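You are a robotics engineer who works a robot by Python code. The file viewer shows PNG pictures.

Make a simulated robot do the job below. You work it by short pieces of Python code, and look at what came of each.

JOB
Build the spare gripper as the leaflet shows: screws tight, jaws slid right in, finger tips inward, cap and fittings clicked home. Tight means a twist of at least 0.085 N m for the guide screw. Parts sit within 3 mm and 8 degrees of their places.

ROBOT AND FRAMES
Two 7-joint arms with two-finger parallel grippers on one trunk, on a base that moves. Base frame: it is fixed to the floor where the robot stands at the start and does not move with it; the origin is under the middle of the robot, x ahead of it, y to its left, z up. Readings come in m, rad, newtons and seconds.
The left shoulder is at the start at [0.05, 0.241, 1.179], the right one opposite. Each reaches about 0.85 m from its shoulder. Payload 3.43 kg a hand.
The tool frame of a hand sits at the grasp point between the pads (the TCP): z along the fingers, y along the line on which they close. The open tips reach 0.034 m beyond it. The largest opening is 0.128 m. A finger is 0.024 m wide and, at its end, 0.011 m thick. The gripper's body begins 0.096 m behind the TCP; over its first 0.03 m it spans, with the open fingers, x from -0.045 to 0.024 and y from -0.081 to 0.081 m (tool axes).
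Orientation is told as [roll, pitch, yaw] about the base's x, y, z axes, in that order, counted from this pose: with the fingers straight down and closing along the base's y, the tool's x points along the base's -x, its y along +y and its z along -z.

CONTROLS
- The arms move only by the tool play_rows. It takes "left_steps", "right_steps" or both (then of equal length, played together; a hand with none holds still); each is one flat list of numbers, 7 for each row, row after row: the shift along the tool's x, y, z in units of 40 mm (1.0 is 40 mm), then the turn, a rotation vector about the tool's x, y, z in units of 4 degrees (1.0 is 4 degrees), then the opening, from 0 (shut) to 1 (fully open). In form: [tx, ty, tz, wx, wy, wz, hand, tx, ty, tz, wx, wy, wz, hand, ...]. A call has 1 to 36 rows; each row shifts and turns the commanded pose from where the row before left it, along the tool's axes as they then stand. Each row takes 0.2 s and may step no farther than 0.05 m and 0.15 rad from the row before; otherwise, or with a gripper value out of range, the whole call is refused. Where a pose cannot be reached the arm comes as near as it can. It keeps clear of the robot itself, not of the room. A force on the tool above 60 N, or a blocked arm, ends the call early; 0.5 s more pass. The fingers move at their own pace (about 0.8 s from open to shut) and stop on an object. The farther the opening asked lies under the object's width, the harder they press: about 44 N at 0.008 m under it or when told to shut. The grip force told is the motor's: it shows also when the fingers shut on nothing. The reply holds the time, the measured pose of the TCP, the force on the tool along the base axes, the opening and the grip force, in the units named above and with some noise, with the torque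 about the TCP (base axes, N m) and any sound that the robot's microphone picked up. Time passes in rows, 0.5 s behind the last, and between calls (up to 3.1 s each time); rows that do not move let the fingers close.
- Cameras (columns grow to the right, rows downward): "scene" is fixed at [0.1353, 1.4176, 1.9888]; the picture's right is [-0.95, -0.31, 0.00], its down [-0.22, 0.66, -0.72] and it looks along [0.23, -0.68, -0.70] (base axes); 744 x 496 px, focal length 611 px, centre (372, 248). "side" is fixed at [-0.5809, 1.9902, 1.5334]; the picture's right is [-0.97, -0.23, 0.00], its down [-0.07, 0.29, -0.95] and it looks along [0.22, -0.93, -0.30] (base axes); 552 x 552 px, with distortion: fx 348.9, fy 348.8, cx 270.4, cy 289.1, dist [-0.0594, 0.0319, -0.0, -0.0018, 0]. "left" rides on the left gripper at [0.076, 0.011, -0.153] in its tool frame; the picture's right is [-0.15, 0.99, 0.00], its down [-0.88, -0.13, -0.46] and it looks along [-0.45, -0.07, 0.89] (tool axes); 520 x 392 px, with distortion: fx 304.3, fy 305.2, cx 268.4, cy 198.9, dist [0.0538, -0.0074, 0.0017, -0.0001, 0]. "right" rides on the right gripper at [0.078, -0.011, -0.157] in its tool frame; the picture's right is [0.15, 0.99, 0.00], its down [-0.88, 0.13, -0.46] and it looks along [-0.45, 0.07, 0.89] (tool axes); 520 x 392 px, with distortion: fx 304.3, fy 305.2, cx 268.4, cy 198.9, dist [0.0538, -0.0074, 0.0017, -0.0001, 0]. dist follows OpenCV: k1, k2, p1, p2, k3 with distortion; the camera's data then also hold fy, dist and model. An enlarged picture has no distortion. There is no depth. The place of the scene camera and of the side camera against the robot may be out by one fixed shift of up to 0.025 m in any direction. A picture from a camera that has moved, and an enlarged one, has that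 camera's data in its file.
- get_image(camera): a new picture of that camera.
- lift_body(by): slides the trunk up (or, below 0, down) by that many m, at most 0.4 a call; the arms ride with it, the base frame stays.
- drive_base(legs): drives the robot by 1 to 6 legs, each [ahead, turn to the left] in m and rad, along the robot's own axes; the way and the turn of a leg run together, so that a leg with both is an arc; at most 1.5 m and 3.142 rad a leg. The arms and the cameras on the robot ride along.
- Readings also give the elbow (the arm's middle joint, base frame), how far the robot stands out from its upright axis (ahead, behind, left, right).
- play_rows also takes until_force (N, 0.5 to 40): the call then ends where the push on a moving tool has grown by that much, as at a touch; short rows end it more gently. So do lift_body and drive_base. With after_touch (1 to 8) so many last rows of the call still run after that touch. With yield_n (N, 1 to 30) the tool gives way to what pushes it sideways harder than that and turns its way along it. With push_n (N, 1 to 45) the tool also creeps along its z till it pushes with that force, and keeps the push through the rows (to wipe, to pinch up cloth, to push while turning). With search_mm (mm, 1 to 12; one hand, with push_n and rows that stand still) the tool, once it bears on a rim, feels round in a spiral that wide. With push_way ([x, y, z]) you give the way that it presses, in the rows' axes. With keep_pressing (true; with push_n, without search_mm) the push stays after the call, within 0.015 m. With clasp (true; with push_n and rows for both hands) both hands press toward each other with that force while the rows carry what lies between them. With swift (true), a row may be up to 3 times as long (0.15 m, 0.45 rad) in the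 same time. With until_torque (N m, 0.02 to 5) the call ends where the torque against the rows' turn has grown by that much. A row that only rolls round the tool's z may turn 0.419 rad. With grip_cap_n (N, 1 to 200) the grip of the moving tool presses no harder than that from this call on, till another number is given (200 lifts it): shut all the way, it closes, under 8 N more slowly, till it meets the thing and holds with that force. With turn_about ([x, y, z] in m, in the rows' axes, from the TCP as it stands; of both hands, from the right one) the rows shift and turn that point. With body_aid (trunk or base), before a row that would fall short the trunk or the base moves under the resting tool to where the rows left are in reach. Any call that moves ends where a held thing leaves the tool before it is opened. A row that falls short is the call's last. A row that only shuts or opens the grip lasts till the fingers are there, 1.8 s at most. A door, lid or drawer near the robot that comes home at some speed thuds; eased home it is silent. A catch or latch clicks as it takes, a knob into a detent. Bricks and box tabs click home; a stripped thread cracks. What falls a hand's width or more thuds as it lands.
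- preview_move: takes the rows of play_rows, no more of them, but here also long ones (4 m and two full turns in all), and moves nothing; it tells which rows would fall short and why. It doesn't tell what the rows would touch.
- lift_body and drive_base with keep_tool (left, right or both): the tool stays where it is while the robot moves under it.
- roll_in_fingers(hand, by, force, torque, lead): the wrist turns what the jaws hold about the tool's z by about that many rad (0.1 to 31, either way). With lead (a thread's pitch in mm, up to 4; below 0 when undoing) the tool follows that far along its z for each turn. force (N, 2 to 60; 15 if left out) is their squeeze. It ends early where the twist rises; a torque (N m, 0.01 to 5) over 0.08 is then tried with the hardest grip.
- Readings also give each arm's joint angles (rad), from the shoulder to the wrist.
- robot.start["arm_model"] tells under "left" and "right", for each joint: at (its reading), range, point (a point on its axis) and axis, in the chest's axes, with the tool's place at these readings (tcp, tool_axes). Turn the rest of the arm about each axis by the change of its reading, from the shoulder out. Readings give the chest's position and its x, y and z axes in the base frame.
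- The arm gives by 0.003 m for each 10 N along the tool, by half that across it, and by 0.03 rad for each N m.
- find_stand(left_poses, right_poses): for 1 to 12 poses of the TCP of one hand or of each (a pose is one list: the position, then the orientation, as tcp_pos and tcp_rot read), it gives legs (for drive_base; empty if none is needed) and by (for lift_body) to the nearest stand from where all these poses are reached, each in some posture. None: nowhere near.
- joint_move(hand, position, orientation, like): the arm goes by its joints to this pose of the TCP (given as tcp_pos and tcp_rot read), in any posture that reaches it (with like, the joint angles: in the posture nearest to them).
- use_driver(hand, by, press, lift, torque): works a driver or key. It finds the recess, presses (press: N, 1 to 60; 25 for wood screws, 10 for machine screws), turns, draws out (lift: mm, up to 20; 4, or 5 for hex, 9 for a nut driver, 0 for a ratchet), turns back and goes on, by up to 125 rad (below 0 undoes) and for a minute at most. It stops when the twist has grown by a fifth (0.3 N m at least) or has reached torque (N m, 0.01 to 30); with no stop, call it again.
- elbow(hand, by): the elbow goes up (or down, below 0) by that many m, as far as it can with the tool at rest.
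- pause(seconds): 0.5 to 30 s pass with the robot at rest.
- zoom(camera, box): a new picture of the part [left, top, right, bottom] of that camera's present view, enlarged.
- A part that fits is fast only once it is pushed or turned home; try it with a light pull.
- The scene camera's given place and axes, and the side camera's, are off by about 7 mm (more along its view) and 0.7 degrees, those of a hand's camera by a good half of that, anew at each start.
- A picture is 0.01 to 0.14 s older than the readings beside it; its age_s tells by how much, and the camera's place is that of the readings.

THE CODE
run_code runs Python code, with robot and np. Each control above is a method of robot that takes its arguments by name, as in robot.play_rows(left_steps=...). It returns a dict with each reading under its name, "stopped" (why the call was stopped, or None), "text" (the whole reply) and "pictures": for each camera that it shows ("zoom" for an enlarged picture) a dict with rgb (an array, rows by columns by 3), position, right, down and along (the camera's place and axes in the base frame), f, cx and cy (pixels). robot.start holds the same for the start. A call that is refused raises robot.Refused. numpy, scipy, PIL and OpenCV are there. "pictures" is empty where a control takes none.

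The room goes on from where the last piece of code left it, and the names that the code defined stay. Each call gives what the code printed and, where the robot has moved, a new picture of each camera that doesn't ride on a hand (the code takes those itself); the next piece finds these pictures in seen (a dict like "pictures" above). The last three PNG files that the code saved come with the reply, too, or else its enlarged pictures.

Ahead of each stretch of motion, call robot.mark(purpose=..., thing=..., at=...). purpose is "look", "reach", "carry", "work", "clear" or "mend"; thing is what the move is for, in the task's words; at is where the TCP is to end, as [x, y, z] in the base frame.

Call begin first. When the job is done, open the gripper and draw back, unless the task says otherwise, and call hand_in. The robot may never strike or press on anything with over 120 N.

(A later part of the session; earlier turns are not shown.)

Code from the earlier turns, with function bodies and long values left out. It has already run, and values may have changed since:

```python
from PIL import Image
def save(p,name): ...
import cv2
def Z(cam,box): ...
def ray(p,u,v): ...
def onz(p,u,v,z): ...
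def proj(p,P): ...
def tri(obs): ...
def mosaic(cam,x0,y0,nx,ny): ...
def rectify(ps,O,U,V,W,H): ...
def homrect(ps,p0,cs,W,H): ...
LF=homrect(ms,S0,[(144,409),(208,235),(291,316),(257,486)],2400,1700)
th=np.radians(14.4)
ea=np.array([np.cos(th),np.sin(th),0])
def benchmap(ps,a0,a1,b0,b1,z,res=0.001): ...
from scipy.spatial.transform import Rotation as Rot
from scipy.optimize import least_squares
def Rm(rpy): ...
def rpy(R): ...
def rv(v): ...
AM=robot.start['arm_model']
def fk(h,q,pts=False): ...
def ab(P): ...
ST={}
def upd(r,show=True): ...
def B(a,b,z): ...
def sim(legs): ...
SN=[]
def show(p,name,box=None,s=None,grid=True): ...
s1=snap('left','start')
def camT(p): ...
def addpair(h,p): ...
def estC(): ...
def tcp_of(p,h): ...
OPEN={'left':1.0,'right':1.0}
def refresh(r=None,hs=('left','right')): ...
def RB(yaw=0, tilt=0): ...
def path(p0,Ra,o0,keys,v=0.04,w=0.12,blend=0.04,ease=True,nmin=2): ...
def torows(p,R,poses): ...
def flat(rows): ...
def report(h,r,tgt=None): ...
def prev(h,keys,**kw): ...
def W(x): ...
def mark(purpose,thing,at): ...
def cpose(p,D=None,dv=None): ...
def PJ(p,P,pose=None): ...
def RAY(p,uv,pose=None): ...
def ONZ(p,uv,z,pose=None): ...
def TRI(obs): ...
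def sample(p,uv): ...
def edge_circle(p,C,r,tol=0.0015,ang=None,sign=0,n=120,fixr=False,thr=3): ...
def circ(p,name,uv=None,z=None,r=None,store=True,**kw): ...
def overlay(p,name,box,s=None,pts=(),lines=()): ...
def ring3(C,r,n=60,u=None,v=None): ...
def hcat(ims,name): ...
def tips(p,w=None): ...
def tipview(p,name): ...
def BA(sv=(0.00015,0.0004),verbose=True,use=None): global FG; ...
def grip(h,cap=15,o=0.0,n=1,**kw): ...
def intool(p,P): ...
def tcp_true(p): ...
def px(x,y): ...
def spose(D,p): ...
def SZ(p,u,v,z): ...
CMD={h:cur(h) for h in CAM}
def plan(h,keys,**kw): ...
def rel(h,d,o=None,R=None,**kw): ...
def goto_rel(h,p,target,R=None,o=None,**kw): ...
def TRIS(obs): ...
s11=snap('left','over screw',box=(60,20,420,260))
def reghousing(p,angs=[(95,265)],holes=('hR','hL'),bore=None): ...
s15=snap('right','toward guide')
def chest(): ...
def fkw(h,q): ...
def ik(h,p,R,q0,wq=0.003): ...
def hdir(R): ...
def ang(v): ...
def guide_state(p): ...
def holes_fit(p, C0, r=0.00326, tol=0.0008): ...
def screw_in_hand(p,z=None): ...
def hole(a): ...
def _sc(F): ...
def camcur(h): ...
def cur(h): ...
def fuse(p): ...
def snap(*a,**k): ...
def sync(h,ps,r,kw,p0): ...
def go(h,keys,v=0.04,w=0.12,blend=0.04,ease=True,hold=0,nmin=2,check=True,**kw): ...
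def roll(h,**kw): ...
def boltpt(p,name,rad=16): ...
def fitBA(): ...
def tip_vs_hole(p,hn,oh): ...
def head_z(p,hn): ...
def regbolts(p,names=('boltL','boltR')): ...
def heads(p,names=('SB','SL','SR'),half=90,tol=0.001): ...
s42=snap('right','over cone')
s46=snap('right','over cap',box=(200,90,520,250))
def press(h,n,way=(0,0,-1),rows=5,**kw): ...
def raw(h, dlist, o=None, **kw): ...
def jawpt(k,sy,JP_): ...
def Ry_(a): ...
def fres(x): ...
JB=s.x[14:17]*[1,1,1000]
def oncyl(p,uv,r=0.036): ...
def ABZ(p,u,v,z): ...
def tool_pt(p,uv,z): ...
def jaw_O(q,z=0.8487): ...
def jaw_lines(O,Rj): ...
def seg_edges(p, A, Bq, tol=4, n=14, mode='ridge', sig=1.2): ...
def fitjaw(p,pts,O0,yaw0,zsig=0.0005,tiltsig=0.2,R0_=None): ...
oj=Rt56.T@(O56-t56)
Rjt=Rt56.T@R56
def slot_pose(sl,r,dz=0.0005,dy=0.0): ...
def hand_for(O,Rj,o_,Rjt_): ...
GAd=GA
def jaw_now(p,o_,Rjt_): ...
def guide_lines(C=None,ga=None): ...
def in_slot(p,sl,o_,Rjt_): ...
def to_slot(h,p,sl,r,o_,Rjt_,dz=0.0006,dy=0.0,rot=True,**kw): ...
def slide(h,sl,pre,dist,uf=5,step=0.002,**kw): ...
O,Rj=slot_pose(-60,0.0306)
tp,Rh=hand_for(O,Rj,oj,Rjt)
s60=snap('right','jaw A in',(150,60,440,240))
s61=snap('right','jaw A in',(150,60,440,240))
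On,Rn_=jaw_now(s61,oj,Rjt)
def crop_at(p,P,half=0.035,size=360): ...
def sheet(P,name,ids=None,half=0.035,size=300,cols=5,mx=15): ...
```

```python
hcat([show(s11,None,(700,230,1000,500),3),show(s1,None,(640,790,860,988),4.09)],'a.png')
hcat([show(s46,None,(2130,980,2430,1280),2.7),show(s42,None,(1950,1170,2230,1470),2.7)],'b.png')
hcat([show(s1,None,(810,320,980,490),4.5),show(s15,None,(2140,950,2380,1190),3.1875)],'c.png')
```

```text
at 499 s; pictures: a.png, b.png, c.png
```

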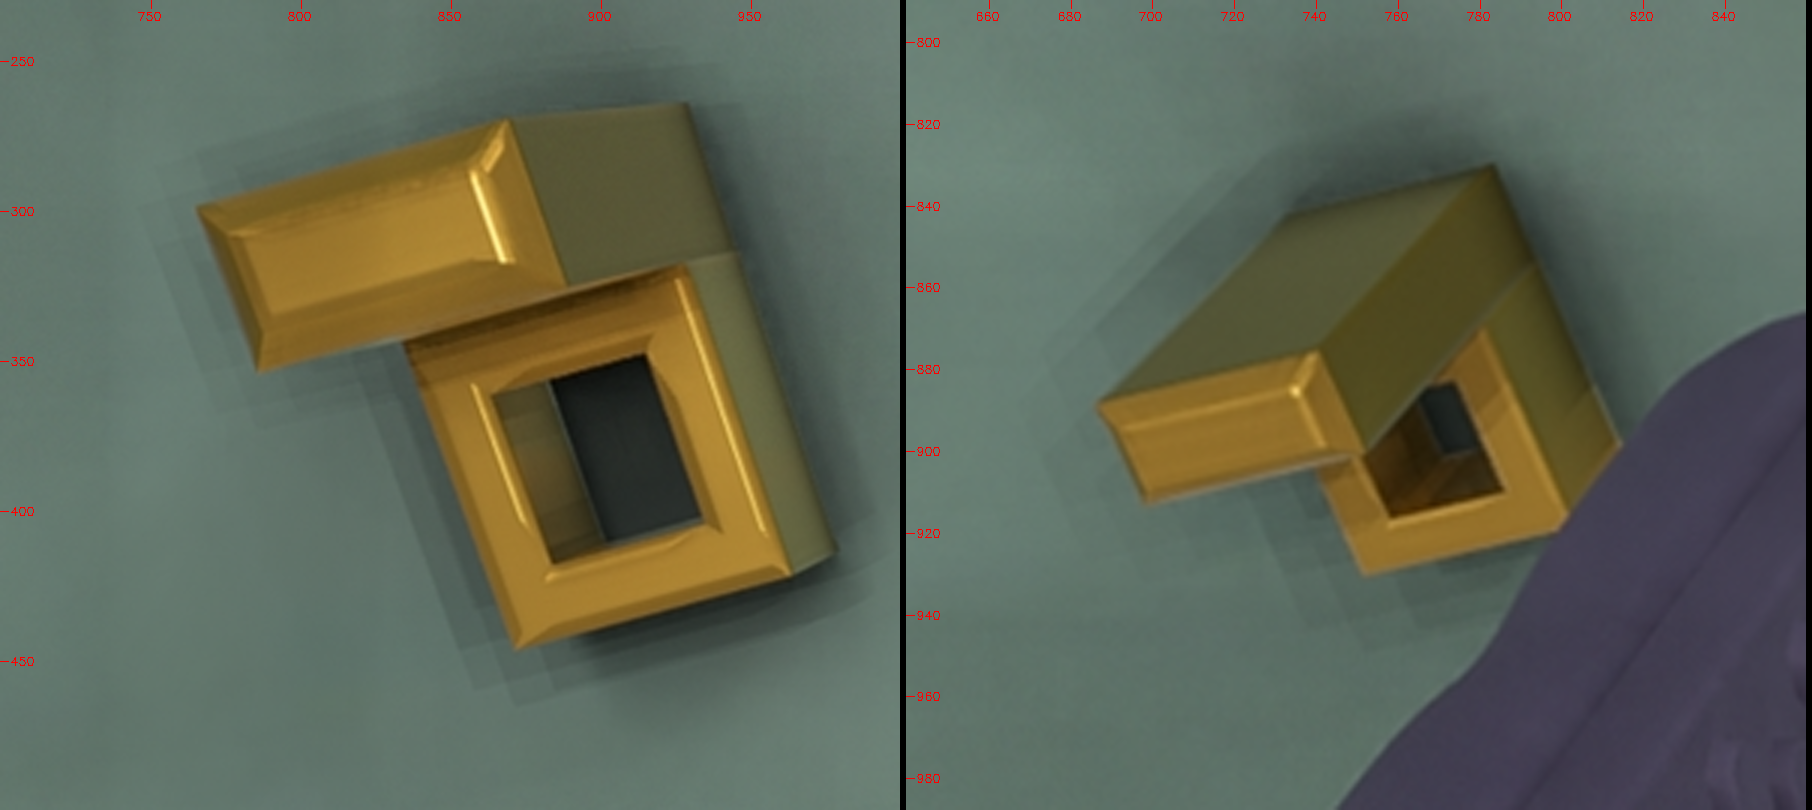

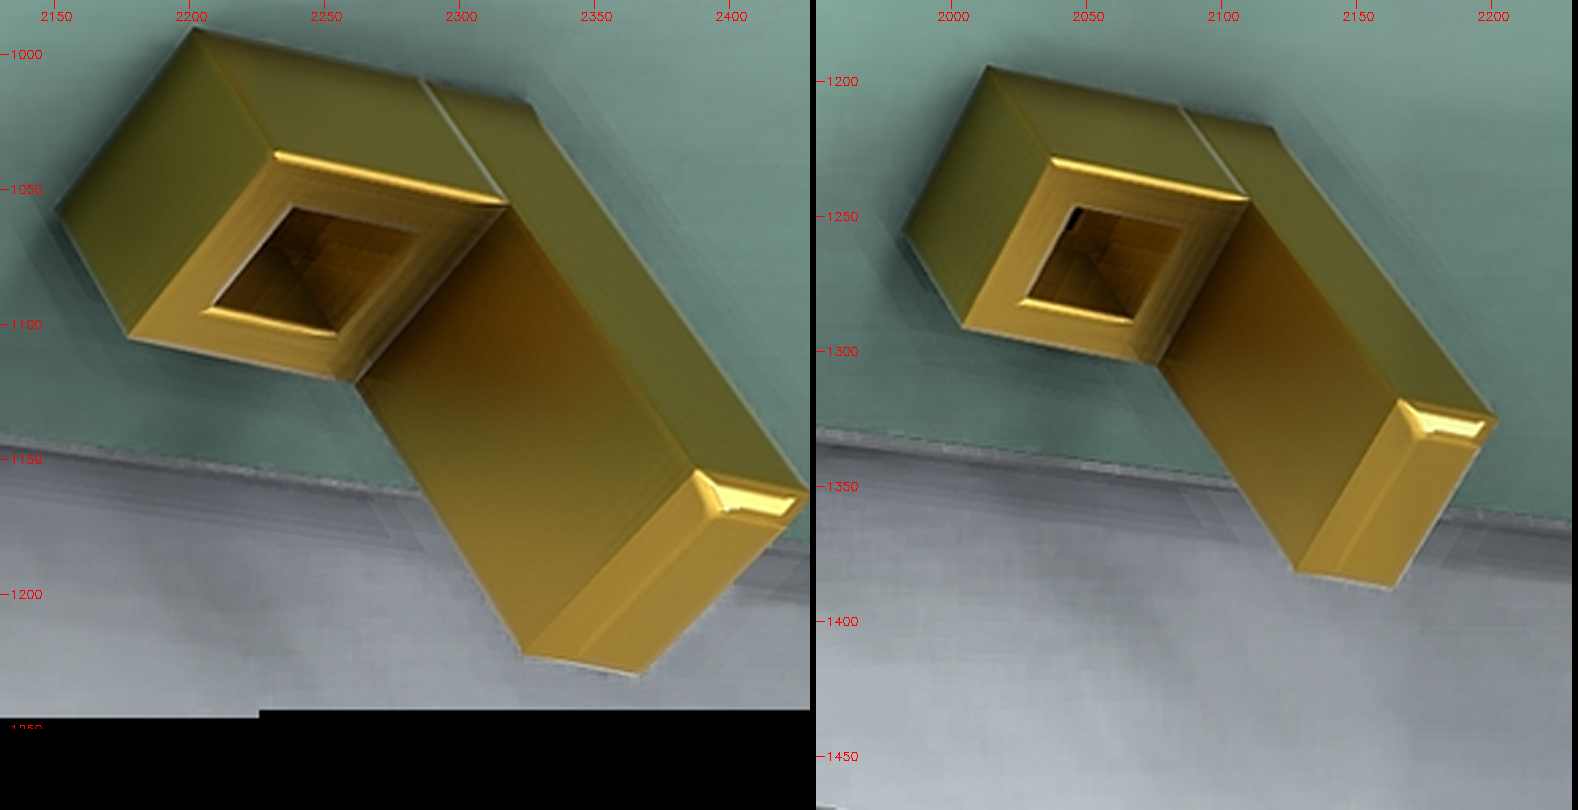

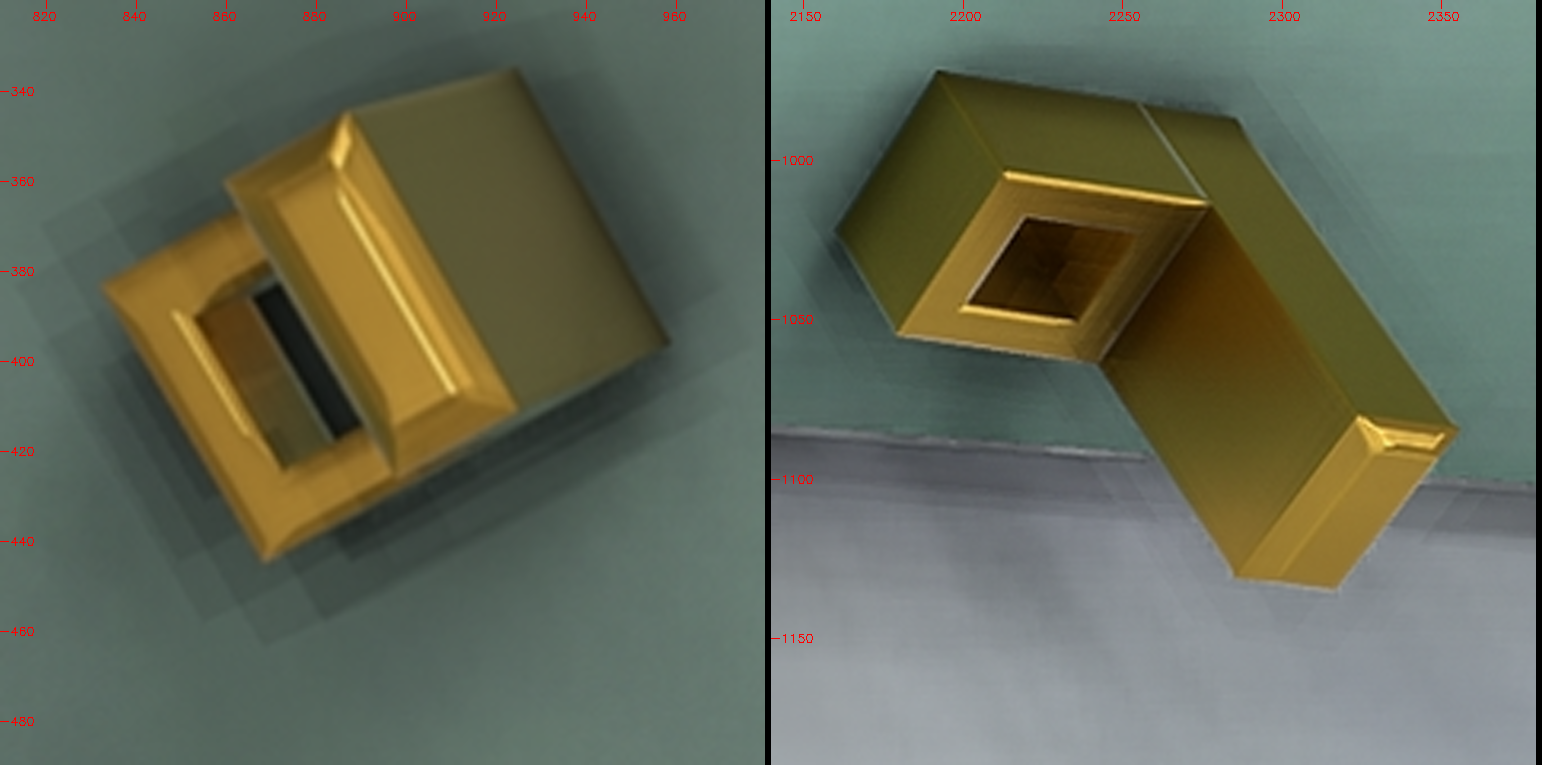

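```python
def conv(L,x0,y0,s,off=0): return [(k,sy,x0+(X-off+.5)/s-.5,y0+(Y+.5)/s-.5) for k,sy,X,Y in L]
def finpt(k,sy,F):
    xo,x0,x1,w,hb,hu,wh=F
    return np.array({'ob':(xo,sy*w,0),'ot':(xo,sy*w,hb),'ib':(x1,sy*w,0),'mt':(x0,sy*w,hb),'u0':(x0,sy*w,hu),'u1':(x1,sy*w,hu),'hi':(wh,sy*wh,hb),'ho':(-wh,sy*wh,hb)}[k])
FO=[('B',s11,conv([('u1',1,198,207),('u1',-1,510,120),('u0',1,260,372),('u0',-1,567,287),('ib',-1,688,103),('ot',1,516,648),('ot',-1,791,575),('ob',-1,838,550),('mt',-1,689,265),('hi',1,492,395),('hi',-1,646,353),('ho',1,553,564),('ho',-1,703,521)],700,230,3)),
('B',s1,conv([('u1',1,1097,403),('u1',-1,1318,350),('u0',1,1146,503),('u0',-1,1366,452),('ib',-1,1494,165),('ib',1,1287,215),('ot',1,1365,575)],640,790,4.09,906)),
('C',s46,conv([('ob',1,193,28),('ob',-1,56,214),('ib',1,531,104),('ot',1,273,153),('ot',-1,128,338),('mt',1,510,204),('mt',-1,357,383),('u0',1,696,468),('u0',-1,523,653),('u1',1,811,492),('ho',1,293,206),('ho',-1,212,306),('hi',-1,337,333),('hi',1,420,233)],2130,980,2.7)),
('C',s42,conv([('ob',1,988,65),('ob',-1,903,231),('ib',1,1273,127),('ot',1,1050,158),('ot',-1,963,328),('mt',1,1251,199),('mt',-1,1158,366),('u0',1,1399,398),('u0',-1,1296,571),('u1',1,1498,416)],1950,1170,2.7,816)),
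('C',s15,conv([('ob',1,938,70),('ob',-1,835,231),('ib',1,1238,118),('ot',1,1004,172),('ot',-1,897,335),('mt',1,1212,204),('mt',-1,1099,363),('u0',1,1358,415),('u0',-1,1234,576),('u1',1,1460,429)],2140,950,3.1875,771)),
('A',s1,conv([('u1',1,349,112),('u1',-1,517,410),('u0',1,225,181),('u0',-1,393,478),('ib',1,517,68),('ib',-1,671,343),('ot',1,101,287),('ot',-1,265,563),('ho',1,195,317),('ho',-1,285,470)],810,320,4.5))]
def ffit(x):
    F=x[:7];out=[]
    for j,(nm,p,L) in enumerate(FO):
        q=x[7+3*j:10+3*j];O=B(q[0],q[1],0.8493);Rf=Ry_(q[2])
        out+=[PJ(p,O+Rf@finpt(k,sy,F))-(u,v) for k,sy,u,v in L]
    return np.ravel(out)
best=[]
x0=np.r_[-0.008,0.008,0.016,0.008,0.014,0.045,0.0045]
for nm,p,L in FO:
    c={'A':(0.505,0.07),'B':(0.62,0.0),'C':(0.92,-0.19)}[nm]
    sc=[(np.std(np.ravel([PJ(p,B(c[0],c[1],0.8493)+Ry_(y)@finpt(k,sy,x0[:7]))-(u,v) for k,sy,u,v in L]).reshape(-1,2),axis=0).sum(),y) for y in range(0,360,10)]
    x0=np.r_[x0,c,min(sc)[1]]
s=least_squares(ffit,x0,x_scale=np.r_[[1e-3]*7,[1e-3,1e-3,1]*6]);FP=s.x[:7]
print(np.round(FP*1000,2),'rms',s.fun.std())
for j,(nm,p,L) in enumerate(FO): print(nm,p['id'],np.round(s.x[7+3*j:10+3*j],4))
FQ=s.x[7:].reshape(-1,3)
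print([k for k in ('LF','L0','lz','lz2','za','zb','zc','zd','ze','zf') if k in globals()]);print(type(LF), LF.shape if hasattr(LF,'shape') else '')
```

```text
[-7.85  7.8  15.14  7.77 11.64 34.16  4.25] rms 0.41181398516800466
B 11 [  0.6273  -0.0025 185.7672]
B 1 [  0.6278  -0.0026 186.0944]
C 46 [ 0.9214 -0.1858 85.6367]
C 42 [ 0.9214 -0.1865 85.2944]
C 15 [ 0.9206 -0.1877 85.2851]
A 1 [  0.5047   0.0644 107.9754]
['LF', 'L0', 'lz', 'lz2', 'za', 'zb', 'zc', 'zd', 'ze', 'zf']
<class 'numpy.ndarray'> (1700, 2400, 3)
at 499 s; pictures: none, as the robot has not moved
```

```python
show(LF,'a.png',s=0.7,grid=False)
show(LF,'b.png',(0,800,2400,1700),s=0.8,grid=False)
```

```text
at 499 s; pictures: a.png, b.png
```

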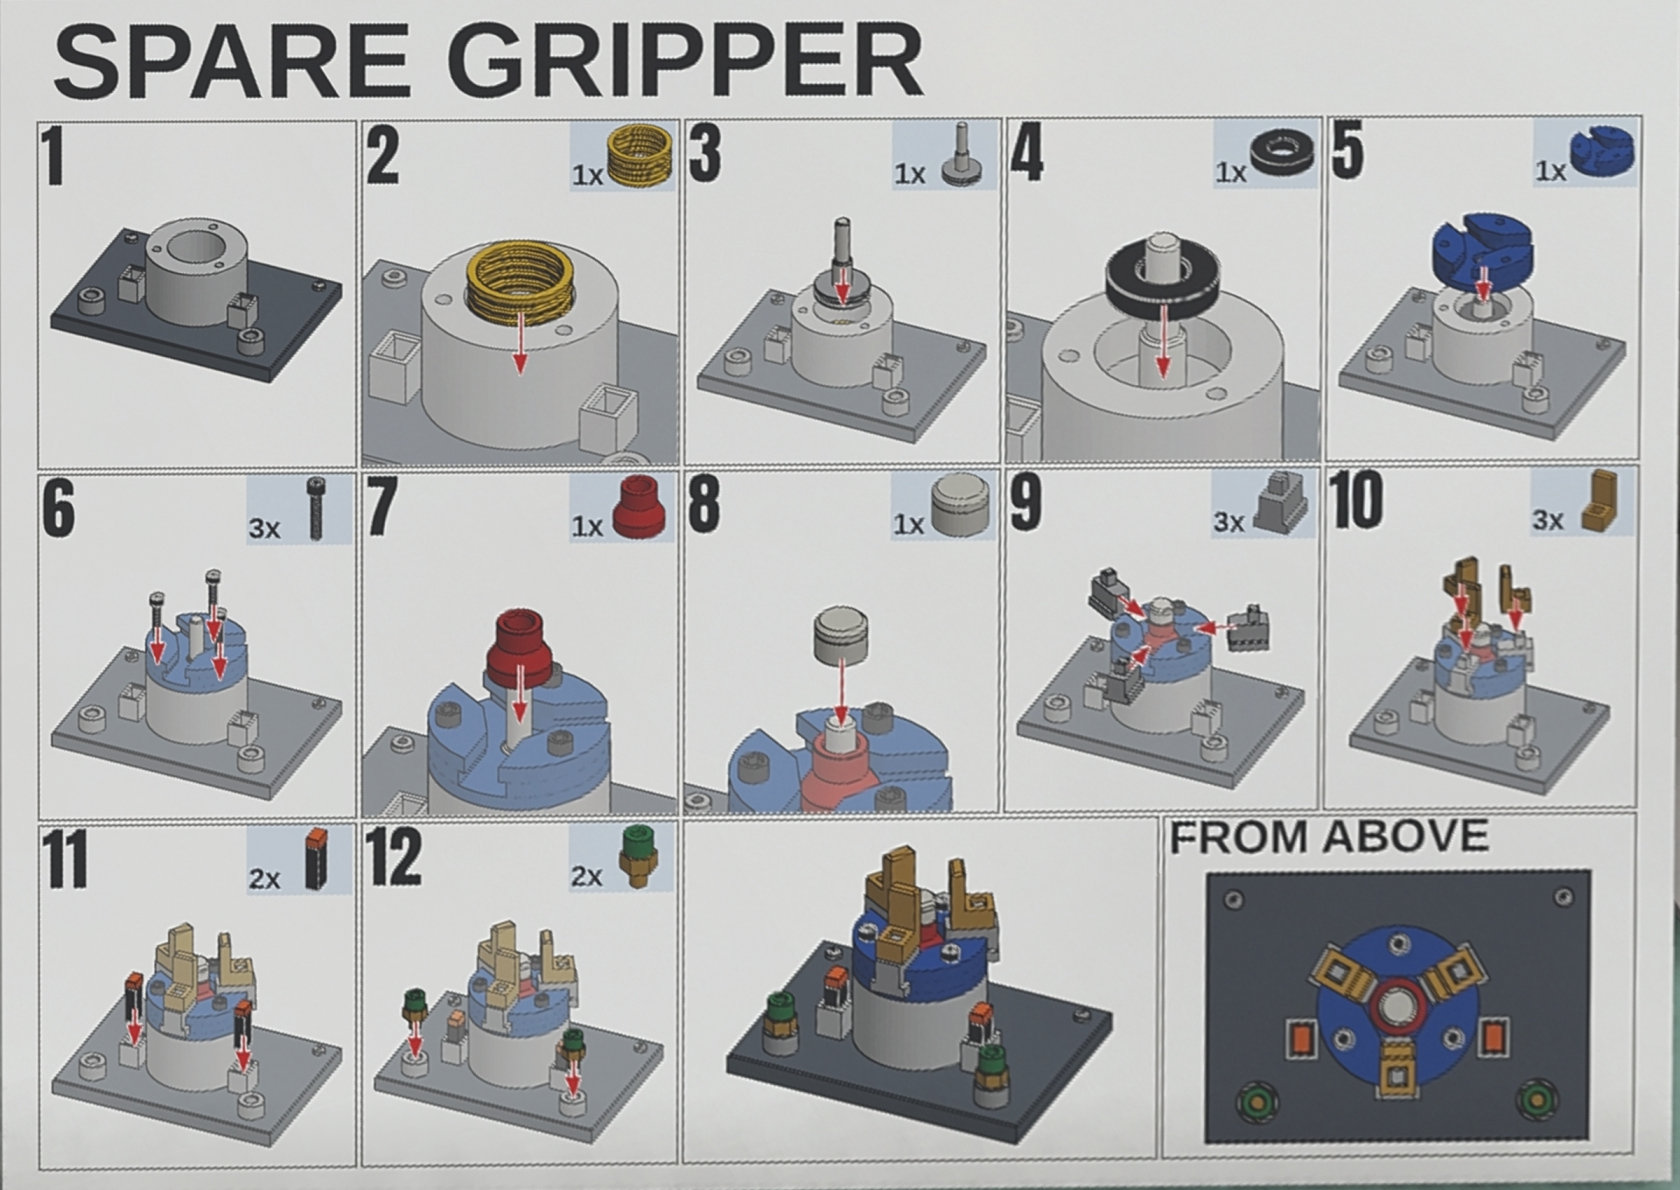

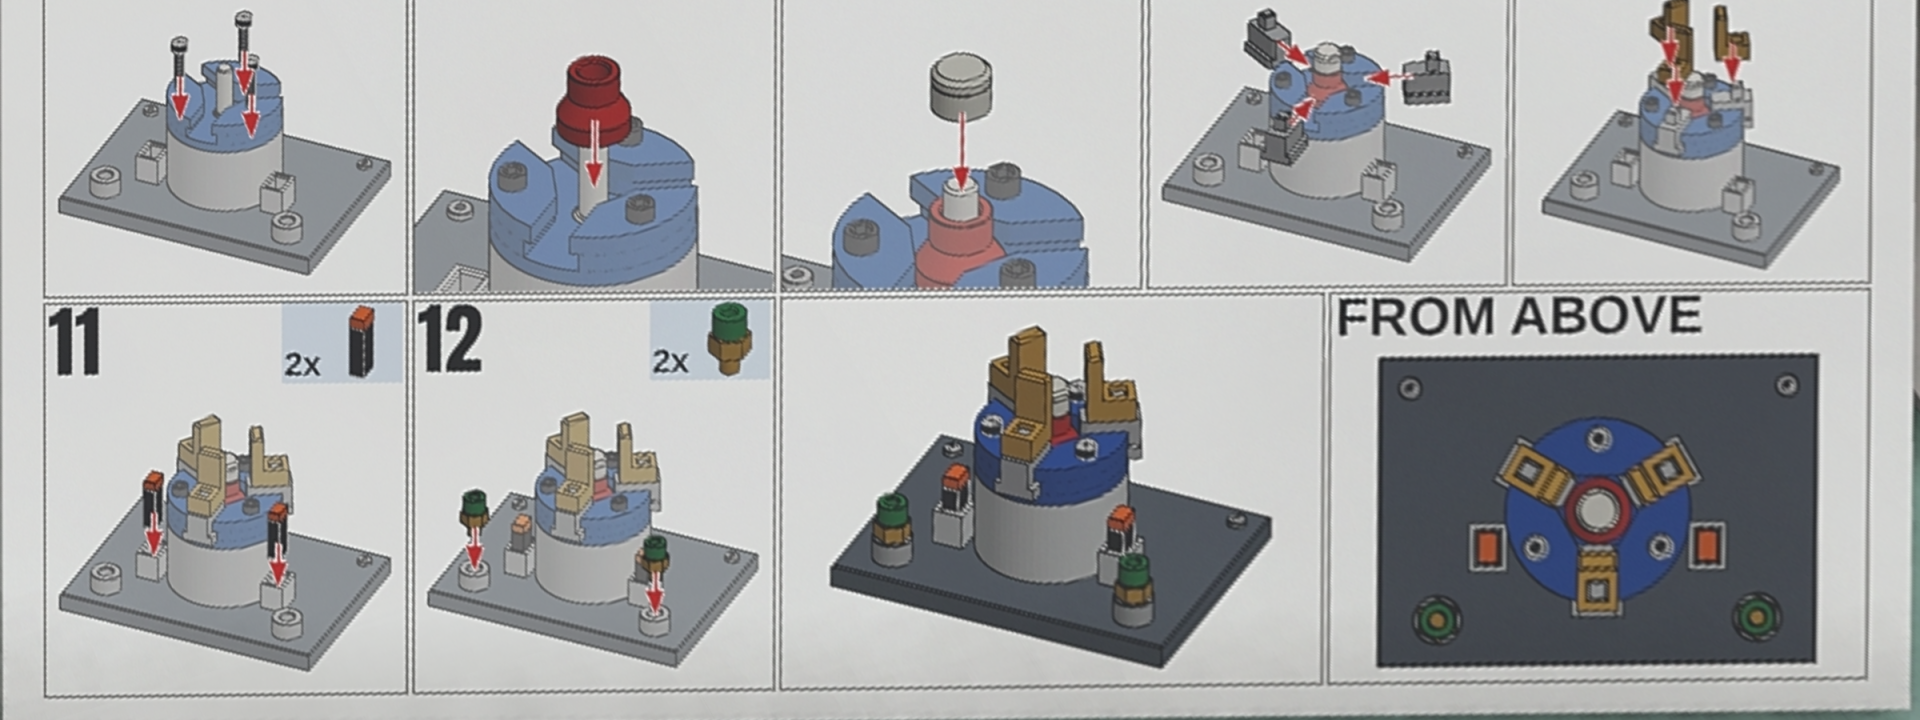

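```python
print(ST['text'])
RBj=RB(JB[2]-90,13);OB=jaw_O(JB,0.8493);RjB=Ry_(JB[2])
tgB=OB+[0,0,0.0226]-RBj[:,2]*0.034
p0,Rc=CMD['right']
hovB=tgB-RBj[:,2]*0.028
keysB=[(p0-Rc[:,2]*0.045,Rc,W(0.014)),(B(0.58,0.10,1.0),RBj,W(0.022)),(hovB,RBj)]
prev('right',keysB)
ojn=RBj.T@(OB-tgB);Rjn=RBj.T@RjB
O,Rj=slot_pose(180,0.058);tp,Rh=hand_for(O,Rj,ojn,Rjn);O2,_=slot_pose(180,0.029);tp2,_=hand_for(O2,Rj,ojn,Rjn)
rows,ps=plan('right',keysB+[(tgB,RBj),(tgB+[0,0,0.1],RBj),(tp+[0,0,0.04],Rh),(tp,Rh),(tp2,Rh)],v=0.15,w=0.3,ease=False,blend=0.001)
print(len(rows),robot.preview_move(right_steps=flat(rows))['text'])
q=np.array(ST['right_joints']) if 'right_joints' in ST else None;print([k for k in ST if 'right' in k])
```

```text
time_s: 498.9
left_tcp_pos: [0.4496, 0.4955, 1.0301]
left_tcp_rot: [0.0, 0.001, 0.246]
left_wrist_force: [0.4, -0.4, -0.2]
left_ft_torque: [-0.04, -0.03, -0.01]
left_gripper_width: 0.0299
left_finger_force: 0.0
left_joint angles: [1.63, 1.442, -1.312, 2.189, -1.375, 1.824, -2.375]
left_elbow: [0.1887, 0.6237, 1.187]
right_tcp_pos: [0.6115, -0.0465, 0.9662]
right_tcp_rot: [0.001, -0.23, 0.76]
right_wrist_force: [1.2, -1.8, 0.1]
right_ft_torque: [-0.07, -0.03, -0.03]
right_gripper_width: 0.007
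right_finger_force: 43.9
right_joint angles: [1.262, 1.11, -1.161, 2.417, 1.422, -1.593, 0.754]
right_elbow: [0.5441, -0.3772, 1.1402]
right joints allow a turn about the tool's z of: [2.269, -3.665]
trunk travel left (down, up): [-0.351, 0.05]
robot x, y, heading: [0.221, 0.0623, 0.257]
stands out: [0.383, 0.28, 0.61, 0.574]
chest position: [0.2213, 0.0671, 1.1799]
chest axes: [[0.9682, 0.2503, -0.0001], [-0.2503, 0.9682, 0.0001], [0.0001, -0.0001, 1.0]]
stopped in row 5 (right hand): the force on the tool changed by as much as was asked; the commanded pose now lies on the row's line, as far along as the tool got
13 rows: every row is in reach
13 every row is in reach
['right_tcp_pos', 'right_tcp_rot', 'right_wrist_force', 'right_ft_torque', 'right_gripper_width', 'right_finger_force', 'right_joint angles', 'right_elbow', "right joints allow a turn about the tool's z of", 'right_mean force', 'stopped in row 9 (right hand)', 'stopped in row 14 (right hand)', 'stopped in row 13 (right hand)', 'stopped in row 5 (right hand)']
at 499 s; pictures: scene, side
```

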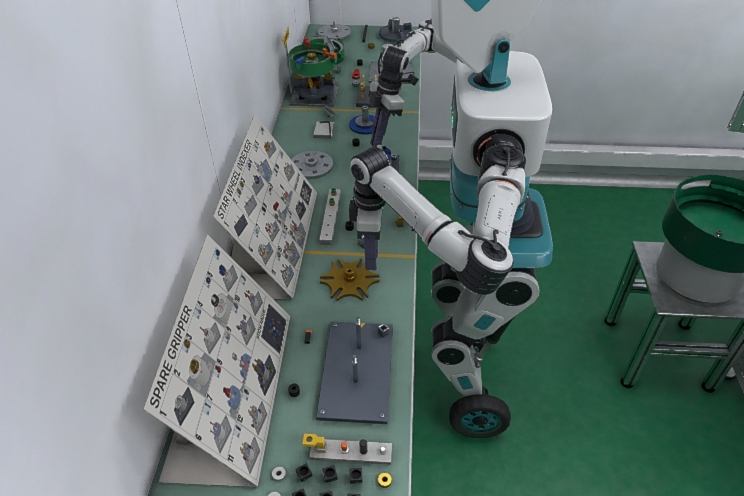

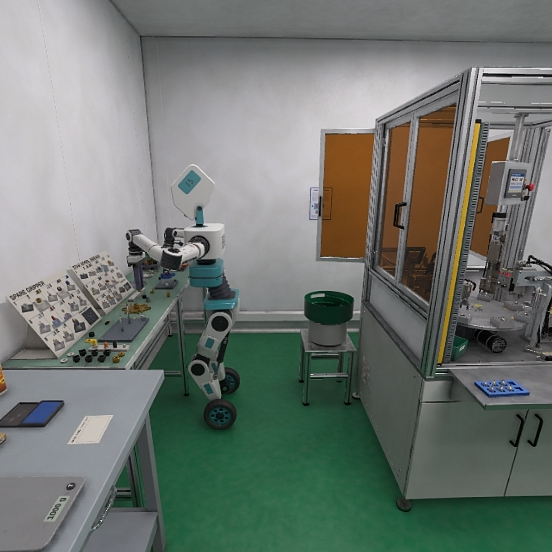

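```python
def release_go(h,o,keys,hold=2,**kw):
    OPEN0=OPEN[h];OPEN[h]=o
    rows,ps=plan(h,keys,**kw);p0=CMD[h][0]
    rows=[[0]*6+[o]]+rows+[[0]*6+[rows[-1][6]]]*hold
    tx=robot.preview_move(**{h+'_steps':flat(rows)})['text']
    if len(rows)>36 or not tx.startswith('every row is in reach'):
        OPEN[h]=OPEN0;raise Exception(str(len(rows))+tx)
    r=upd(robot.play_rows(**{h+'_steps':flat(rows)}));OPEN[h]=rows[-1][6]
    refresh(r);report(h,r,ps[-1]);sync(h,ps,r,{},p0);return r
q=np.array(ST['right_joint angles'])
for P_,R_ in ((tgB,RBj),(tp+[0,0,0.04],Rh),(tp,Rh),(tp2,Rh)):
    q,e=ik('right',P_,R_,q);print(np.round(q,2),round(e,4))
print(np.round(AM['right']['range'],2).tolist())
mark('clear','jaw',p0-Rc[:,2]*0.045)
r=release_go('right',W(0.014),[(p0-Rc[:,2]*0.04,Rc,W(0.014))],hold=0,v=0.025)
s62=snap('right','above jaw A in slot',(150,60,440,240))
mark('reach','jaw',tgB)
r=go('right',[(B(0.575,-0.17,1.02),None,W(0.022)),(B(0.58,0.10,0.99),RBj,W(0.022)),(hovB,RBj)],hold=3)
s63=snap('right','over jaw B',(170,80,400,230))
overlay(s63,'a.png',(1150,550,1650,950),lines=jaw_lines(OB,RjB))
O,Rj=slot_pose(-60,0.0298,0.0)
overlay(s62,'b.png',(1200,450,1800,950),lines=jaw_lines(O,Rj))
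```

```text
[ 1.3  -0.07 -1.47  1.65  1.14 -1.56  0.83] 0.0001
[ 2.59  0.38 -2.33  2.35  2.19 -1.09  2.95] 0.0003
[ 2.6   0.21 -2.48  2.37  2.17 -0.85  2.95] 0.0001
[ 2.55  0.22 -2.5   2.28  2.17 -0.89  2.88] 0.0
[[-1.15, 2.97], [-0.4, 2.57], [-2.57, 2.57], [0.03, 2.51], [-2.86, 2.86], [-2.01, 2.01], [-3.0, 3.0]]
right t=500.8 at [ 0.5722 -0.2009  1.0065] err mm [-0.4  1.3  1.5] deg [-0.17 -0.19 -0.02] F [-0.5 -0.2 -0.5] T [-0.01  0.   -0.03] w 0.0139 g 0.1
   > right joints allow a turn about the tool's z of: [2.094, -3.665]
snap 62 right above jaw A in slot 9.0s
right t=504.0 at [0.5912 0.1454 0.9299] err mm [ 0.4  0.2 -2.5] deg [ 0.22  0.11 -0.21] F [ 0.3 -0.6 -0.6] T [-0.   -0.02  0.01] w 0.0222 g 0.1
   > right joints allow a turn about the tool's z of: [2.443, -3.84]
snap 63 right over jaw B 9.1s
at 504 s; pictures: scene, side, a.png, b.png
```

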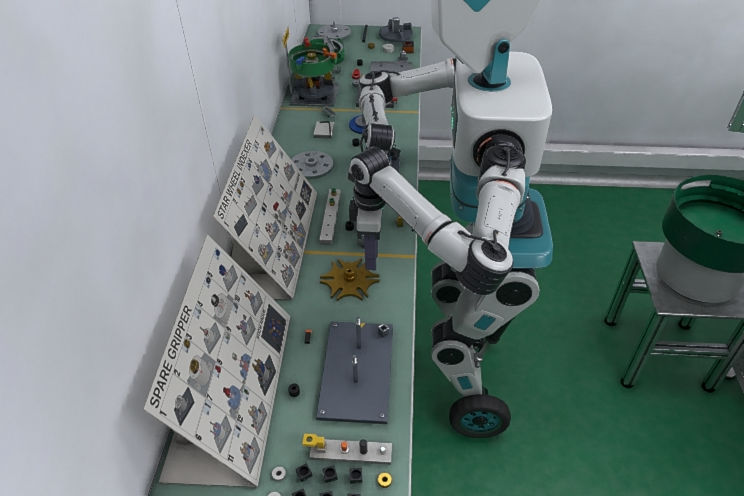

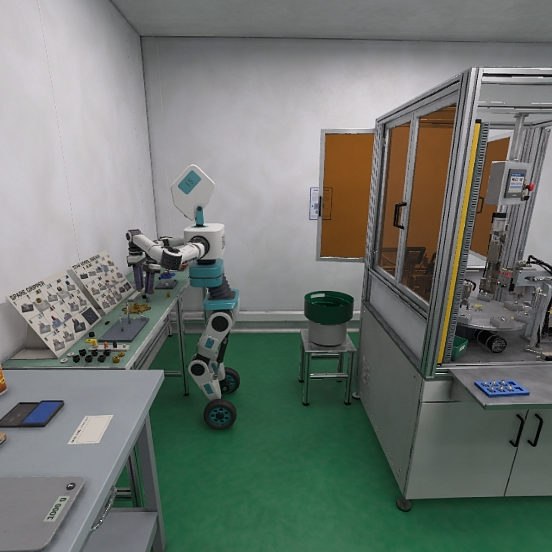

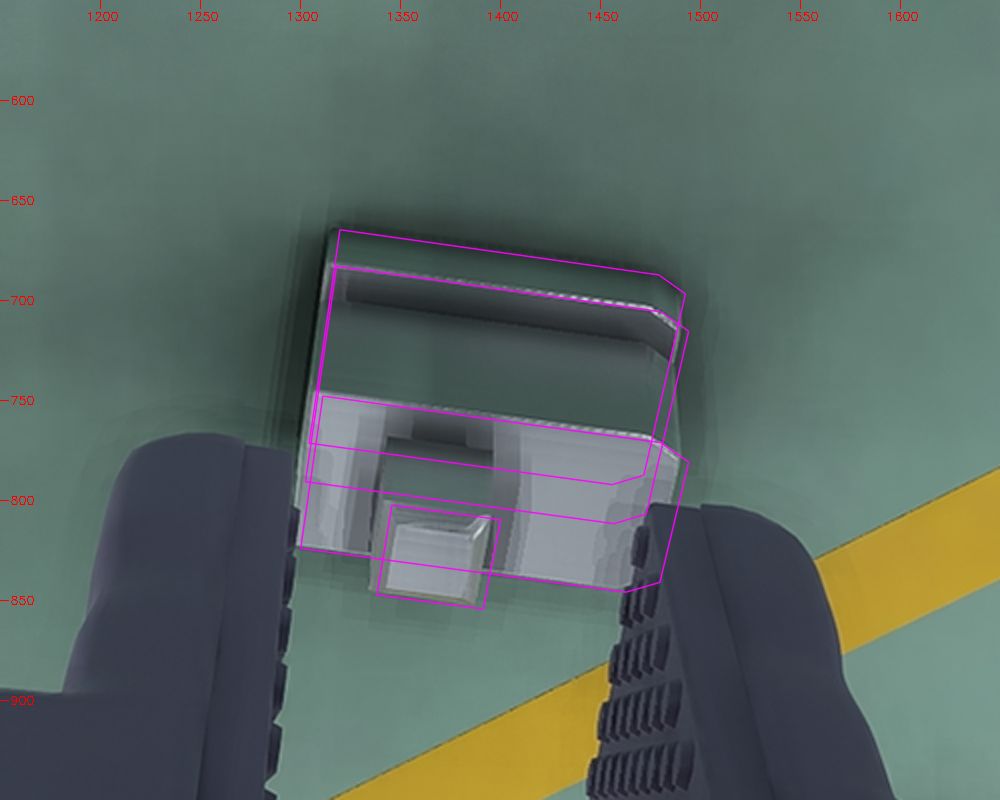

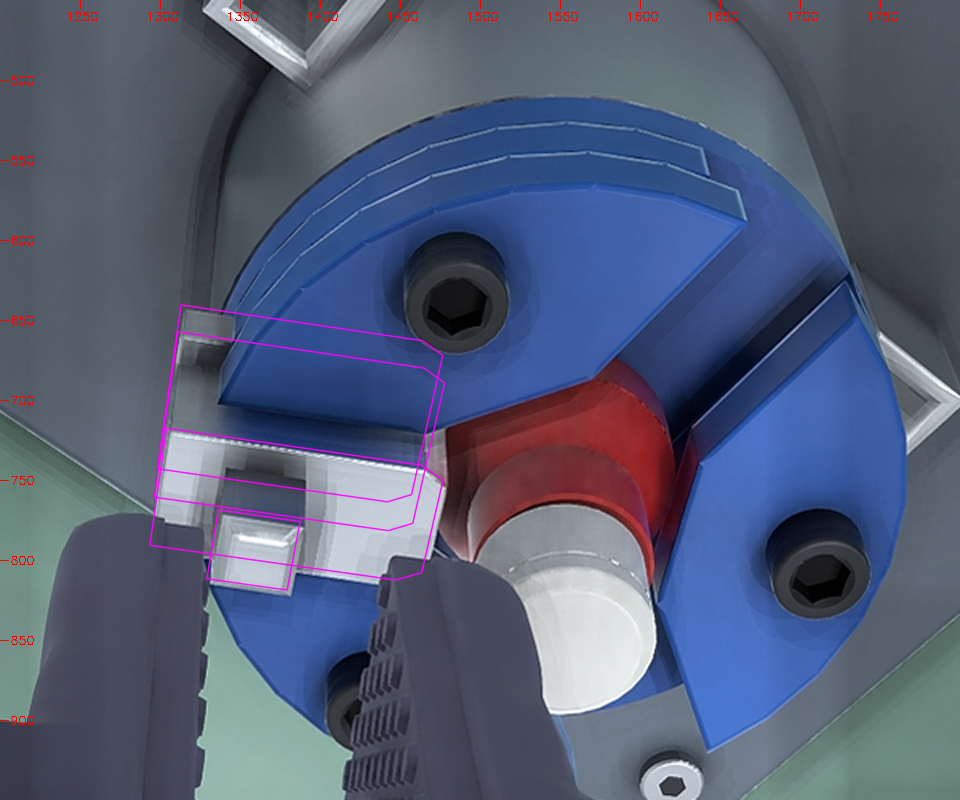

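```python
def track(h,poses,q0,n=6,show_=True):
    q=np.array(q0);P0,R0__,_=fkw(h,q)
    for P_,R_ in poses:
        for s_ in np.linspace(0,1,n+1)[1:]:
            q,e=ik(h,P0+(P_-P0)*s_,R0__@rv(Rot.from_matrix(R0__.T@R_).as_rotvec()*s_),q)
        P0,R0__=P_,R_;PPs=fkw(h,q)[2]
        if show_: print(np.round(q,2),'e %.4f'%e,'elbow',ab(PPs[3]),'wrist',ab(PPs[5]))
    return q
q0=np.array(ST['right_joint angles']);print(q0,ab(ST['right_elbow']))
for tl in (13,0,-8):
    R_=RB(JB[2]-90,tl);tg_=OB+[0,0,0.0226]-R_[:,2]*0.034;o_=R_.T@(OB-tg_);Rr=R_.T@RjB
    for sl in (180,60):
        print('tilt',tl,'slot',sl)
        a1=hand_for(*slot_pose(sl,0.058),o_,Rr);a2=hand_for(*slot_pose(sl,0.029),o_,Rr)
        track('right',[(tg_,R_),a1,a2],q0)
```

```text
[ 1.379 -0.063 -1.461  1.689  1.218 -1.564  0.871] [ 0.5805 -0.1918  1.1209]
tilt 13 slot 180
[ 1.34 -0.07 -1.51  1.65  1.18 -1.52  0.85] e 0.0000 elbow [ 0.5811 -0.1889  1.1102] wrist [0.5599 0.1101 1.135 ]
[ 2.59  0.21 -2.47  2.37  2.17 -0.86  2.95] e 0.0004 elbow [ 0.4542 -0.2848  1.4314] wrist [ 0.5166 -0.1062  1.1977]
[ 2.55  0.22 -2.5   2.28  2.17 -0.9   2.88] e 0.0000 elbow [ 0.4646 -0.2883  1.4231] wrist [ 0.5452 -0.1066  1.1976]
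tilt 13 slot 60
[ 1.34 -0.07 -1.51  1.65  1.18 -1.52  0.85] e 0.0000 elbow [ 0.5811 -0.1889  1.1102] wrist [0.5599 0.1101 1.135 ]
[ 1.4   0.7  -1.3   1.92  1.72 -1.72 -1.37] e 0.0000 elbow [ 0.5283 -0.4157  1.1411] wrist [ 0.6553 -0.149   1.1976]
[ 1.38  0.79 -1.28  2.    1.74 -1.72 -1.39] e 0.0000 elbow [ 0.5094 -0.4387  1.1417] wrist [ 0.6404 -0.1739  1.1976]
tilt 0 slot 180
[ 1.37 -0.22 -1.48  1.34  1.35 -1.65  0.7 ] e 0.0000 elbow [ 0.5734 -0.1431  1.1214] wrist [0.5999 0.1558 1.1419]
[ 0.99  0.86 -0.85  2.43  1.54 -1.96  2.95] e 0.0223 elbow [ 0.4679 -0.4558  1.0731] wrist [ 0.5273 -0.1896  1.1996]
[ 1.08  0.82 -0.94  2.34  1.52 -1.96  2.95] e 0.0115 elbow [ 0.4841 -0.4464  1.0837] wrist [ 0.551  -0.1783  1.2024]
tilt 0 slot 60
[ 1.37 -0.22 -1.48  1.34  1.35 -1.65  0.7 ] e 0.0000 elbow [ 0.5734 -0.1431  1.1214] wrist [0.5999 0.1558 1.1419]
[ 1.46  0.67 -1.36  2.08  1.57 -1.74 -1.19] e 0.0000 elbow [ 0.5363 -0.407   1.1556] wrist [ 0.6031 -0.1179  1.2045]
[ 1.45  0.76 -1.35  2.17  1.58 -1.73 -1.21] e 0.0000 elbow [ 0.5179 -0.4311  1.1557] wrist [ 0.5883 -0.1428  1.2045]
tilt -8 slot 180
[ 1.38 -0.34 -1.48  1.1   1.42 -1.74  0.58] e 0.0000 elbow [ 0.5624 -0.1099  1.1272] wrist [0.6247 0.184  1.1393]
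[ 1.73  1.09 -1.64  2.46  1.71 -1.42  2.95] e 0.0033 elbow [ 0.4419 -0.496   1.204 ] wrist [ 0.5196 -0.2055  1.202 ]
[ 1.83  1.05 -1.76  2.38  1.72 -1.37  2.9 ] e 0.0000 elbow [ 0.4489 -0.4896  1.2196] wrist [ 0.5439 -0.2049  1.2019]
tilt -8 slot 60
[ 1.38 -0.34 -1.48  1.1   1.42 -1.74  0.58] e 0.0000 elbow [ 0.5624 -0.1099  1.1272] wrist [0.6247 0.184  1.1393]
[ 1.51  0.62 -1.42  2.17  1.47 -1.76 -1.07] e 0.0000 elbow [ 0.5443 -0.396   1.1658] wrist [ 0.5708 -0.0986  1.2019]
[ 1.5   0.72 -1.41  2.26  1.48 -1.76 -1.08] e 0.0000 elbow [ 0.5271 -0.4207  1.1657] wrist [ 0.556  -0.1236  1.2019]
at 504 s; pictures: none, as the robot has not moved
```

```python
def base_now():
    x,y,hd=ST['robot x, y, heading'];c,Rc_=chest();return np.array([c[0],c[1],0]),np.arctan2(Rc_[1,0],Rc_[0,0])
def asif(stand):
    c,hd=base_now();c2=B(stand[0],stand[1],0);Rz_=rv([0,0,hd-(th+np.radians(stand[2]))])
    return lambda P_,R_:(c+Rz_@(np.array(P_)-c2),Rz_@R_)
def track2(h,stand,poses,q0,n=6):
    T_=asif(stand);q=np.array(q0);P0,R0__,_=fkw(h,q);c,hd=base_now();Rz_=rv([0,0,hd-(th+np.radians(stand[2]))])
    back=lambda P_:ab(B(stand[0],stand[1],0)+Rz_.T@(P_-c))
    for nm,P_,R_ in poses:
        P_,R_=T_(P_,R_)
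        for s_ in np.linspace(0,1,n+1)[1:]:
            q,e=ik(h,P0+(P_-P0)*s_,R0__@rv(Rot.from_matrix(R0__.T@R_).as_rotvec()*s_),q)
        P0,R0__=P_,R_;PPs=fkw(h,q)[2]
        print('%-10s'%nm,np.round(q,2),'e %.4f'%e,'elbow',np.round(back(PPs[3]),2),'wrist',np.round(back(PPs[5]),2))
    return q
RC_=rv(ea*np.radians(-8))@RB(8,11)
print('lean',ab(-RC_[:,2]))
OC=B(0.92,-0.774,0.8495);RjC=Ry_(98);tgC_=OC+[0,0,0.0226]-RC_[:,2]*0.034;o_=RC_.T@(OC-tgC_);Rr=RC_.T@RjC
qh=[1.3,1.0,-1.2,1.9,1.4,-1.6,0.7]
for stand in ((0.24,-0.30,20),(0.25,-0.36,10),(0.25,-0.40,0)):
    print(stand)
    a1=hand_for(*slot_pose(180,0.058),o_,Rr);a2=hand_for(*slot_pose(180,0.029),o_,Rr);b1=hand_for(*slot_pose(60,0.058),o_,Rr)
    track2('right',stand,[('jawC',tgC_,RC_),('mid',B(0.7,-0.4,1.1),RB(140,0)),('s180',*a1),('s180in',*a2),('mid',B(0.7,-0.2,1.05),RB(130,0)),('finC',B(0.92,-0.186,0.91),RB(-4.7,13))],qh)
```

```text
lean [-0.189   0.1103  0.9758]
(0.24, -0.3, 20)
jawC       [ 1.23  1.27 -1.22  1.01  1.35 -1.35 -0.06] e 0.0000 elbow [ 0.57 -0.75  1.15] wrist [ 0.87 -0.74  1.14]
mid        [ 1.74  0.94 -1.25  1.92  1.84 -1.96 -1.05] e 0.0000 elbow [ 0.63 -0.67  1.22] wrist [ 0.7  -0.4   1.34]
s180       [ 1.46  0.04 -1.41  1.71  1.69 -1.83 -2.67] e 0.0000 elbow [ 0.66 -0.4   1.15] wrist [ 0.55 -0.12  1.2 ]
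s180in     [ 1.47  0.08 -1.41  1.65  1.68 -1.85 -2.76] e 0.0000 elbow [ 0.66 -0.41  1.15] wrist [ 0.58 -0.12  1.2 ]
mid        [ 1.68  0.35 -1.38  1.54  1.67 -1.8  -0.71] e 0.0000 elbow [ 0.68 -0.49  1.21] wrist [ 0.7  -0.2   1.29]
finC       [ 1.48  0.04 -1.49  0.56  1.27 -1.4   0.97] e 0.0001 elbow [ 0.66 -0.4   1.15] wrist [ 0.87 -0.18  1.14]
(0.25, -0.36, 10)
jawC       [ 1.32  0.95 -1.26  1.02  1.24 -1.42  0.08] e 0.0000 elbow [ 0.57 -0.79  1.14] wrist [ 0.87 -0.74  1.14]
mid        [ 1.69  0.5  -1.22  1.69  1.74 -1.96 -1.03] e 0.0000 elbow [ 0.64 -0.67  1.22] wrist [ 0.7  -0.4   1.34]
s180       [ 1.5  -0.35 -1.44  1.28  1.65 -1.83 -2.88] e 0.0001 elbow [ 0.6  -0.42  1.16] wrist [ 0.55 -0.12  1.2 ]
s180in     [ 1.47 -0.34 -1.4   1.22  1.57 -1.87 -2.95] e 0.0033 elbow [ 0.6  -0.42  1.15] wrist [ 0.58 -0.12  1.2 ]
mid        [ 1.63 -0.12 -1.28  1.11  1.5  -1.86 -0.87] e 0.0000 elbow [ 0.63 -0.48  1.2 ] wrist [ 0.7  -0.2   1.29]
finC       [ 1.49 -0.35 -1.57  0.25  1.34 -1.22  0.89] e 0.0374 elbow [ 0.6  -0.42  1.16] wrist [ 0.83 -0.22  1.13]
(0.25, -0.4, 0)
jawC       [ 1.4   0.55 -1.31  0.78  1.2  -1.42  0.06] e 0.0001 elbow [ 0.57 -0.79  1.14] wrist [ 0.87 -0.74  1.14]
mid        [ 1.71  0.14 -1.24  1.4   1.65 -1.93 -1.14] e 0.0000 elbow [ 0.61 -0.66  1.23] wrist [ 0.7  -0.4   1.34]
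s180       [ 1.64 -0.35 -1.56  1.38  1.77 -1.49 -2.95] e 0.0619 elbow [ 0.58 -0.52  1.2 ] wrist [ 0.56 -0.22  1.2 ]
s180in     [ 1.62 -0.35 -1.54  1.33  1.71 -1.52 -2.95] e 0.0627 elbow [ 0.58 -0.52  1.19] wrist [ 0.57 -0.22  1.2 ]
mid        [ 1.84 -0.35 -1.57  0.89  1.82 -1.55 -1.01] e 0.0264 elbow [ 0.57 -0.52  1.25] wrist [ 0.68 -0.24  1.28]
finC       [ 1.45 -0.35 -1.57  0.56  1.26 -1.05  1.04] e 0.0929 elbow [ 0.58 -0.52  1.15] wrist [ 0.78 -0.29  1.12]
at 504 s; pictures: none, as the robot has not moved
```

```python
p63=[('fo',1,1314,681.5),('fc',1,1475.5,704),('fn',1,1489.5,713.5),('bo',1,1307.5,746),('bc',1,1475,769),('bn',1,1489.5,779),('bo',-1,1297.5,822.5),('so',1,1342,800.5),('sn',1,1396.5,807.5),('so',-1,1334.5,845),('sn',-1,1388.5,852.5)]
O63,R63=fitjaw(s63,p63,jaw_O(JB,0.8495),JB[2],zsig=0.001)
yB=ang(R63[:,0]);RBj=RB(yB-90,13);tgB=O63+[0,0,0.0226]-RBj[:,2]*0.034
r=goto_rel('right',s63,tgB,R=RBj,v=0.012,until_force=4,hold=1)
s64=snap('right','at jaw B',(200,110,340,210))
print('tcp vs target',np.round(ab(tcp_true(s64)[0]-tgB)*1000,1))
r=grip('right',cap=45,o=0.0)
s65=snap('right','jaw B gripped',(200,110,340,210))
show(s64,'a.png',(1270,700,1540,960));show(s65,'b.png',(1270,700,1540,960))
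```

```text
O [0.6007 0.1557 0.8483] yaw 138.97 tilt [-0.02  0.11] res [ 0.2  0.3  0.5 -0.   0.1 -0.  -0.1  0.4  0.6 -0.   0.2 -0.4 -0.7 -0.1  0.  -0.  -0.4  0.1  0.3  0.2 -0.8 -0.4]
right t=505.8 at [0.5942 0.1513 0.9069] err mm [-1.2  1.4  0.6] deg [-0.18  0.14 -0.1 ] F [ 0.4  0.6 -0.1] T [0. 0. 0.] w 0.0222 g 0.1
   > right joints allow a turn about the tool's z of: [2.443, -3.84]
snap 64 right at jaw B 5.6s
tcp vs target [-1.5  1.3  2.8]
right t=506.6 at [0.5945 0.1513 0.9065] F [ 0.2  0.6 -0.5] T [-0.01 -0.01  0.01] w 0.0067 g 44.4
   > right joints allow a turn about the tool's z of: [2.443, -3.84]
snap 65 right jaw B gripped 2.9s
at 507 s; pictures: scene, side, a.png, b.png
```

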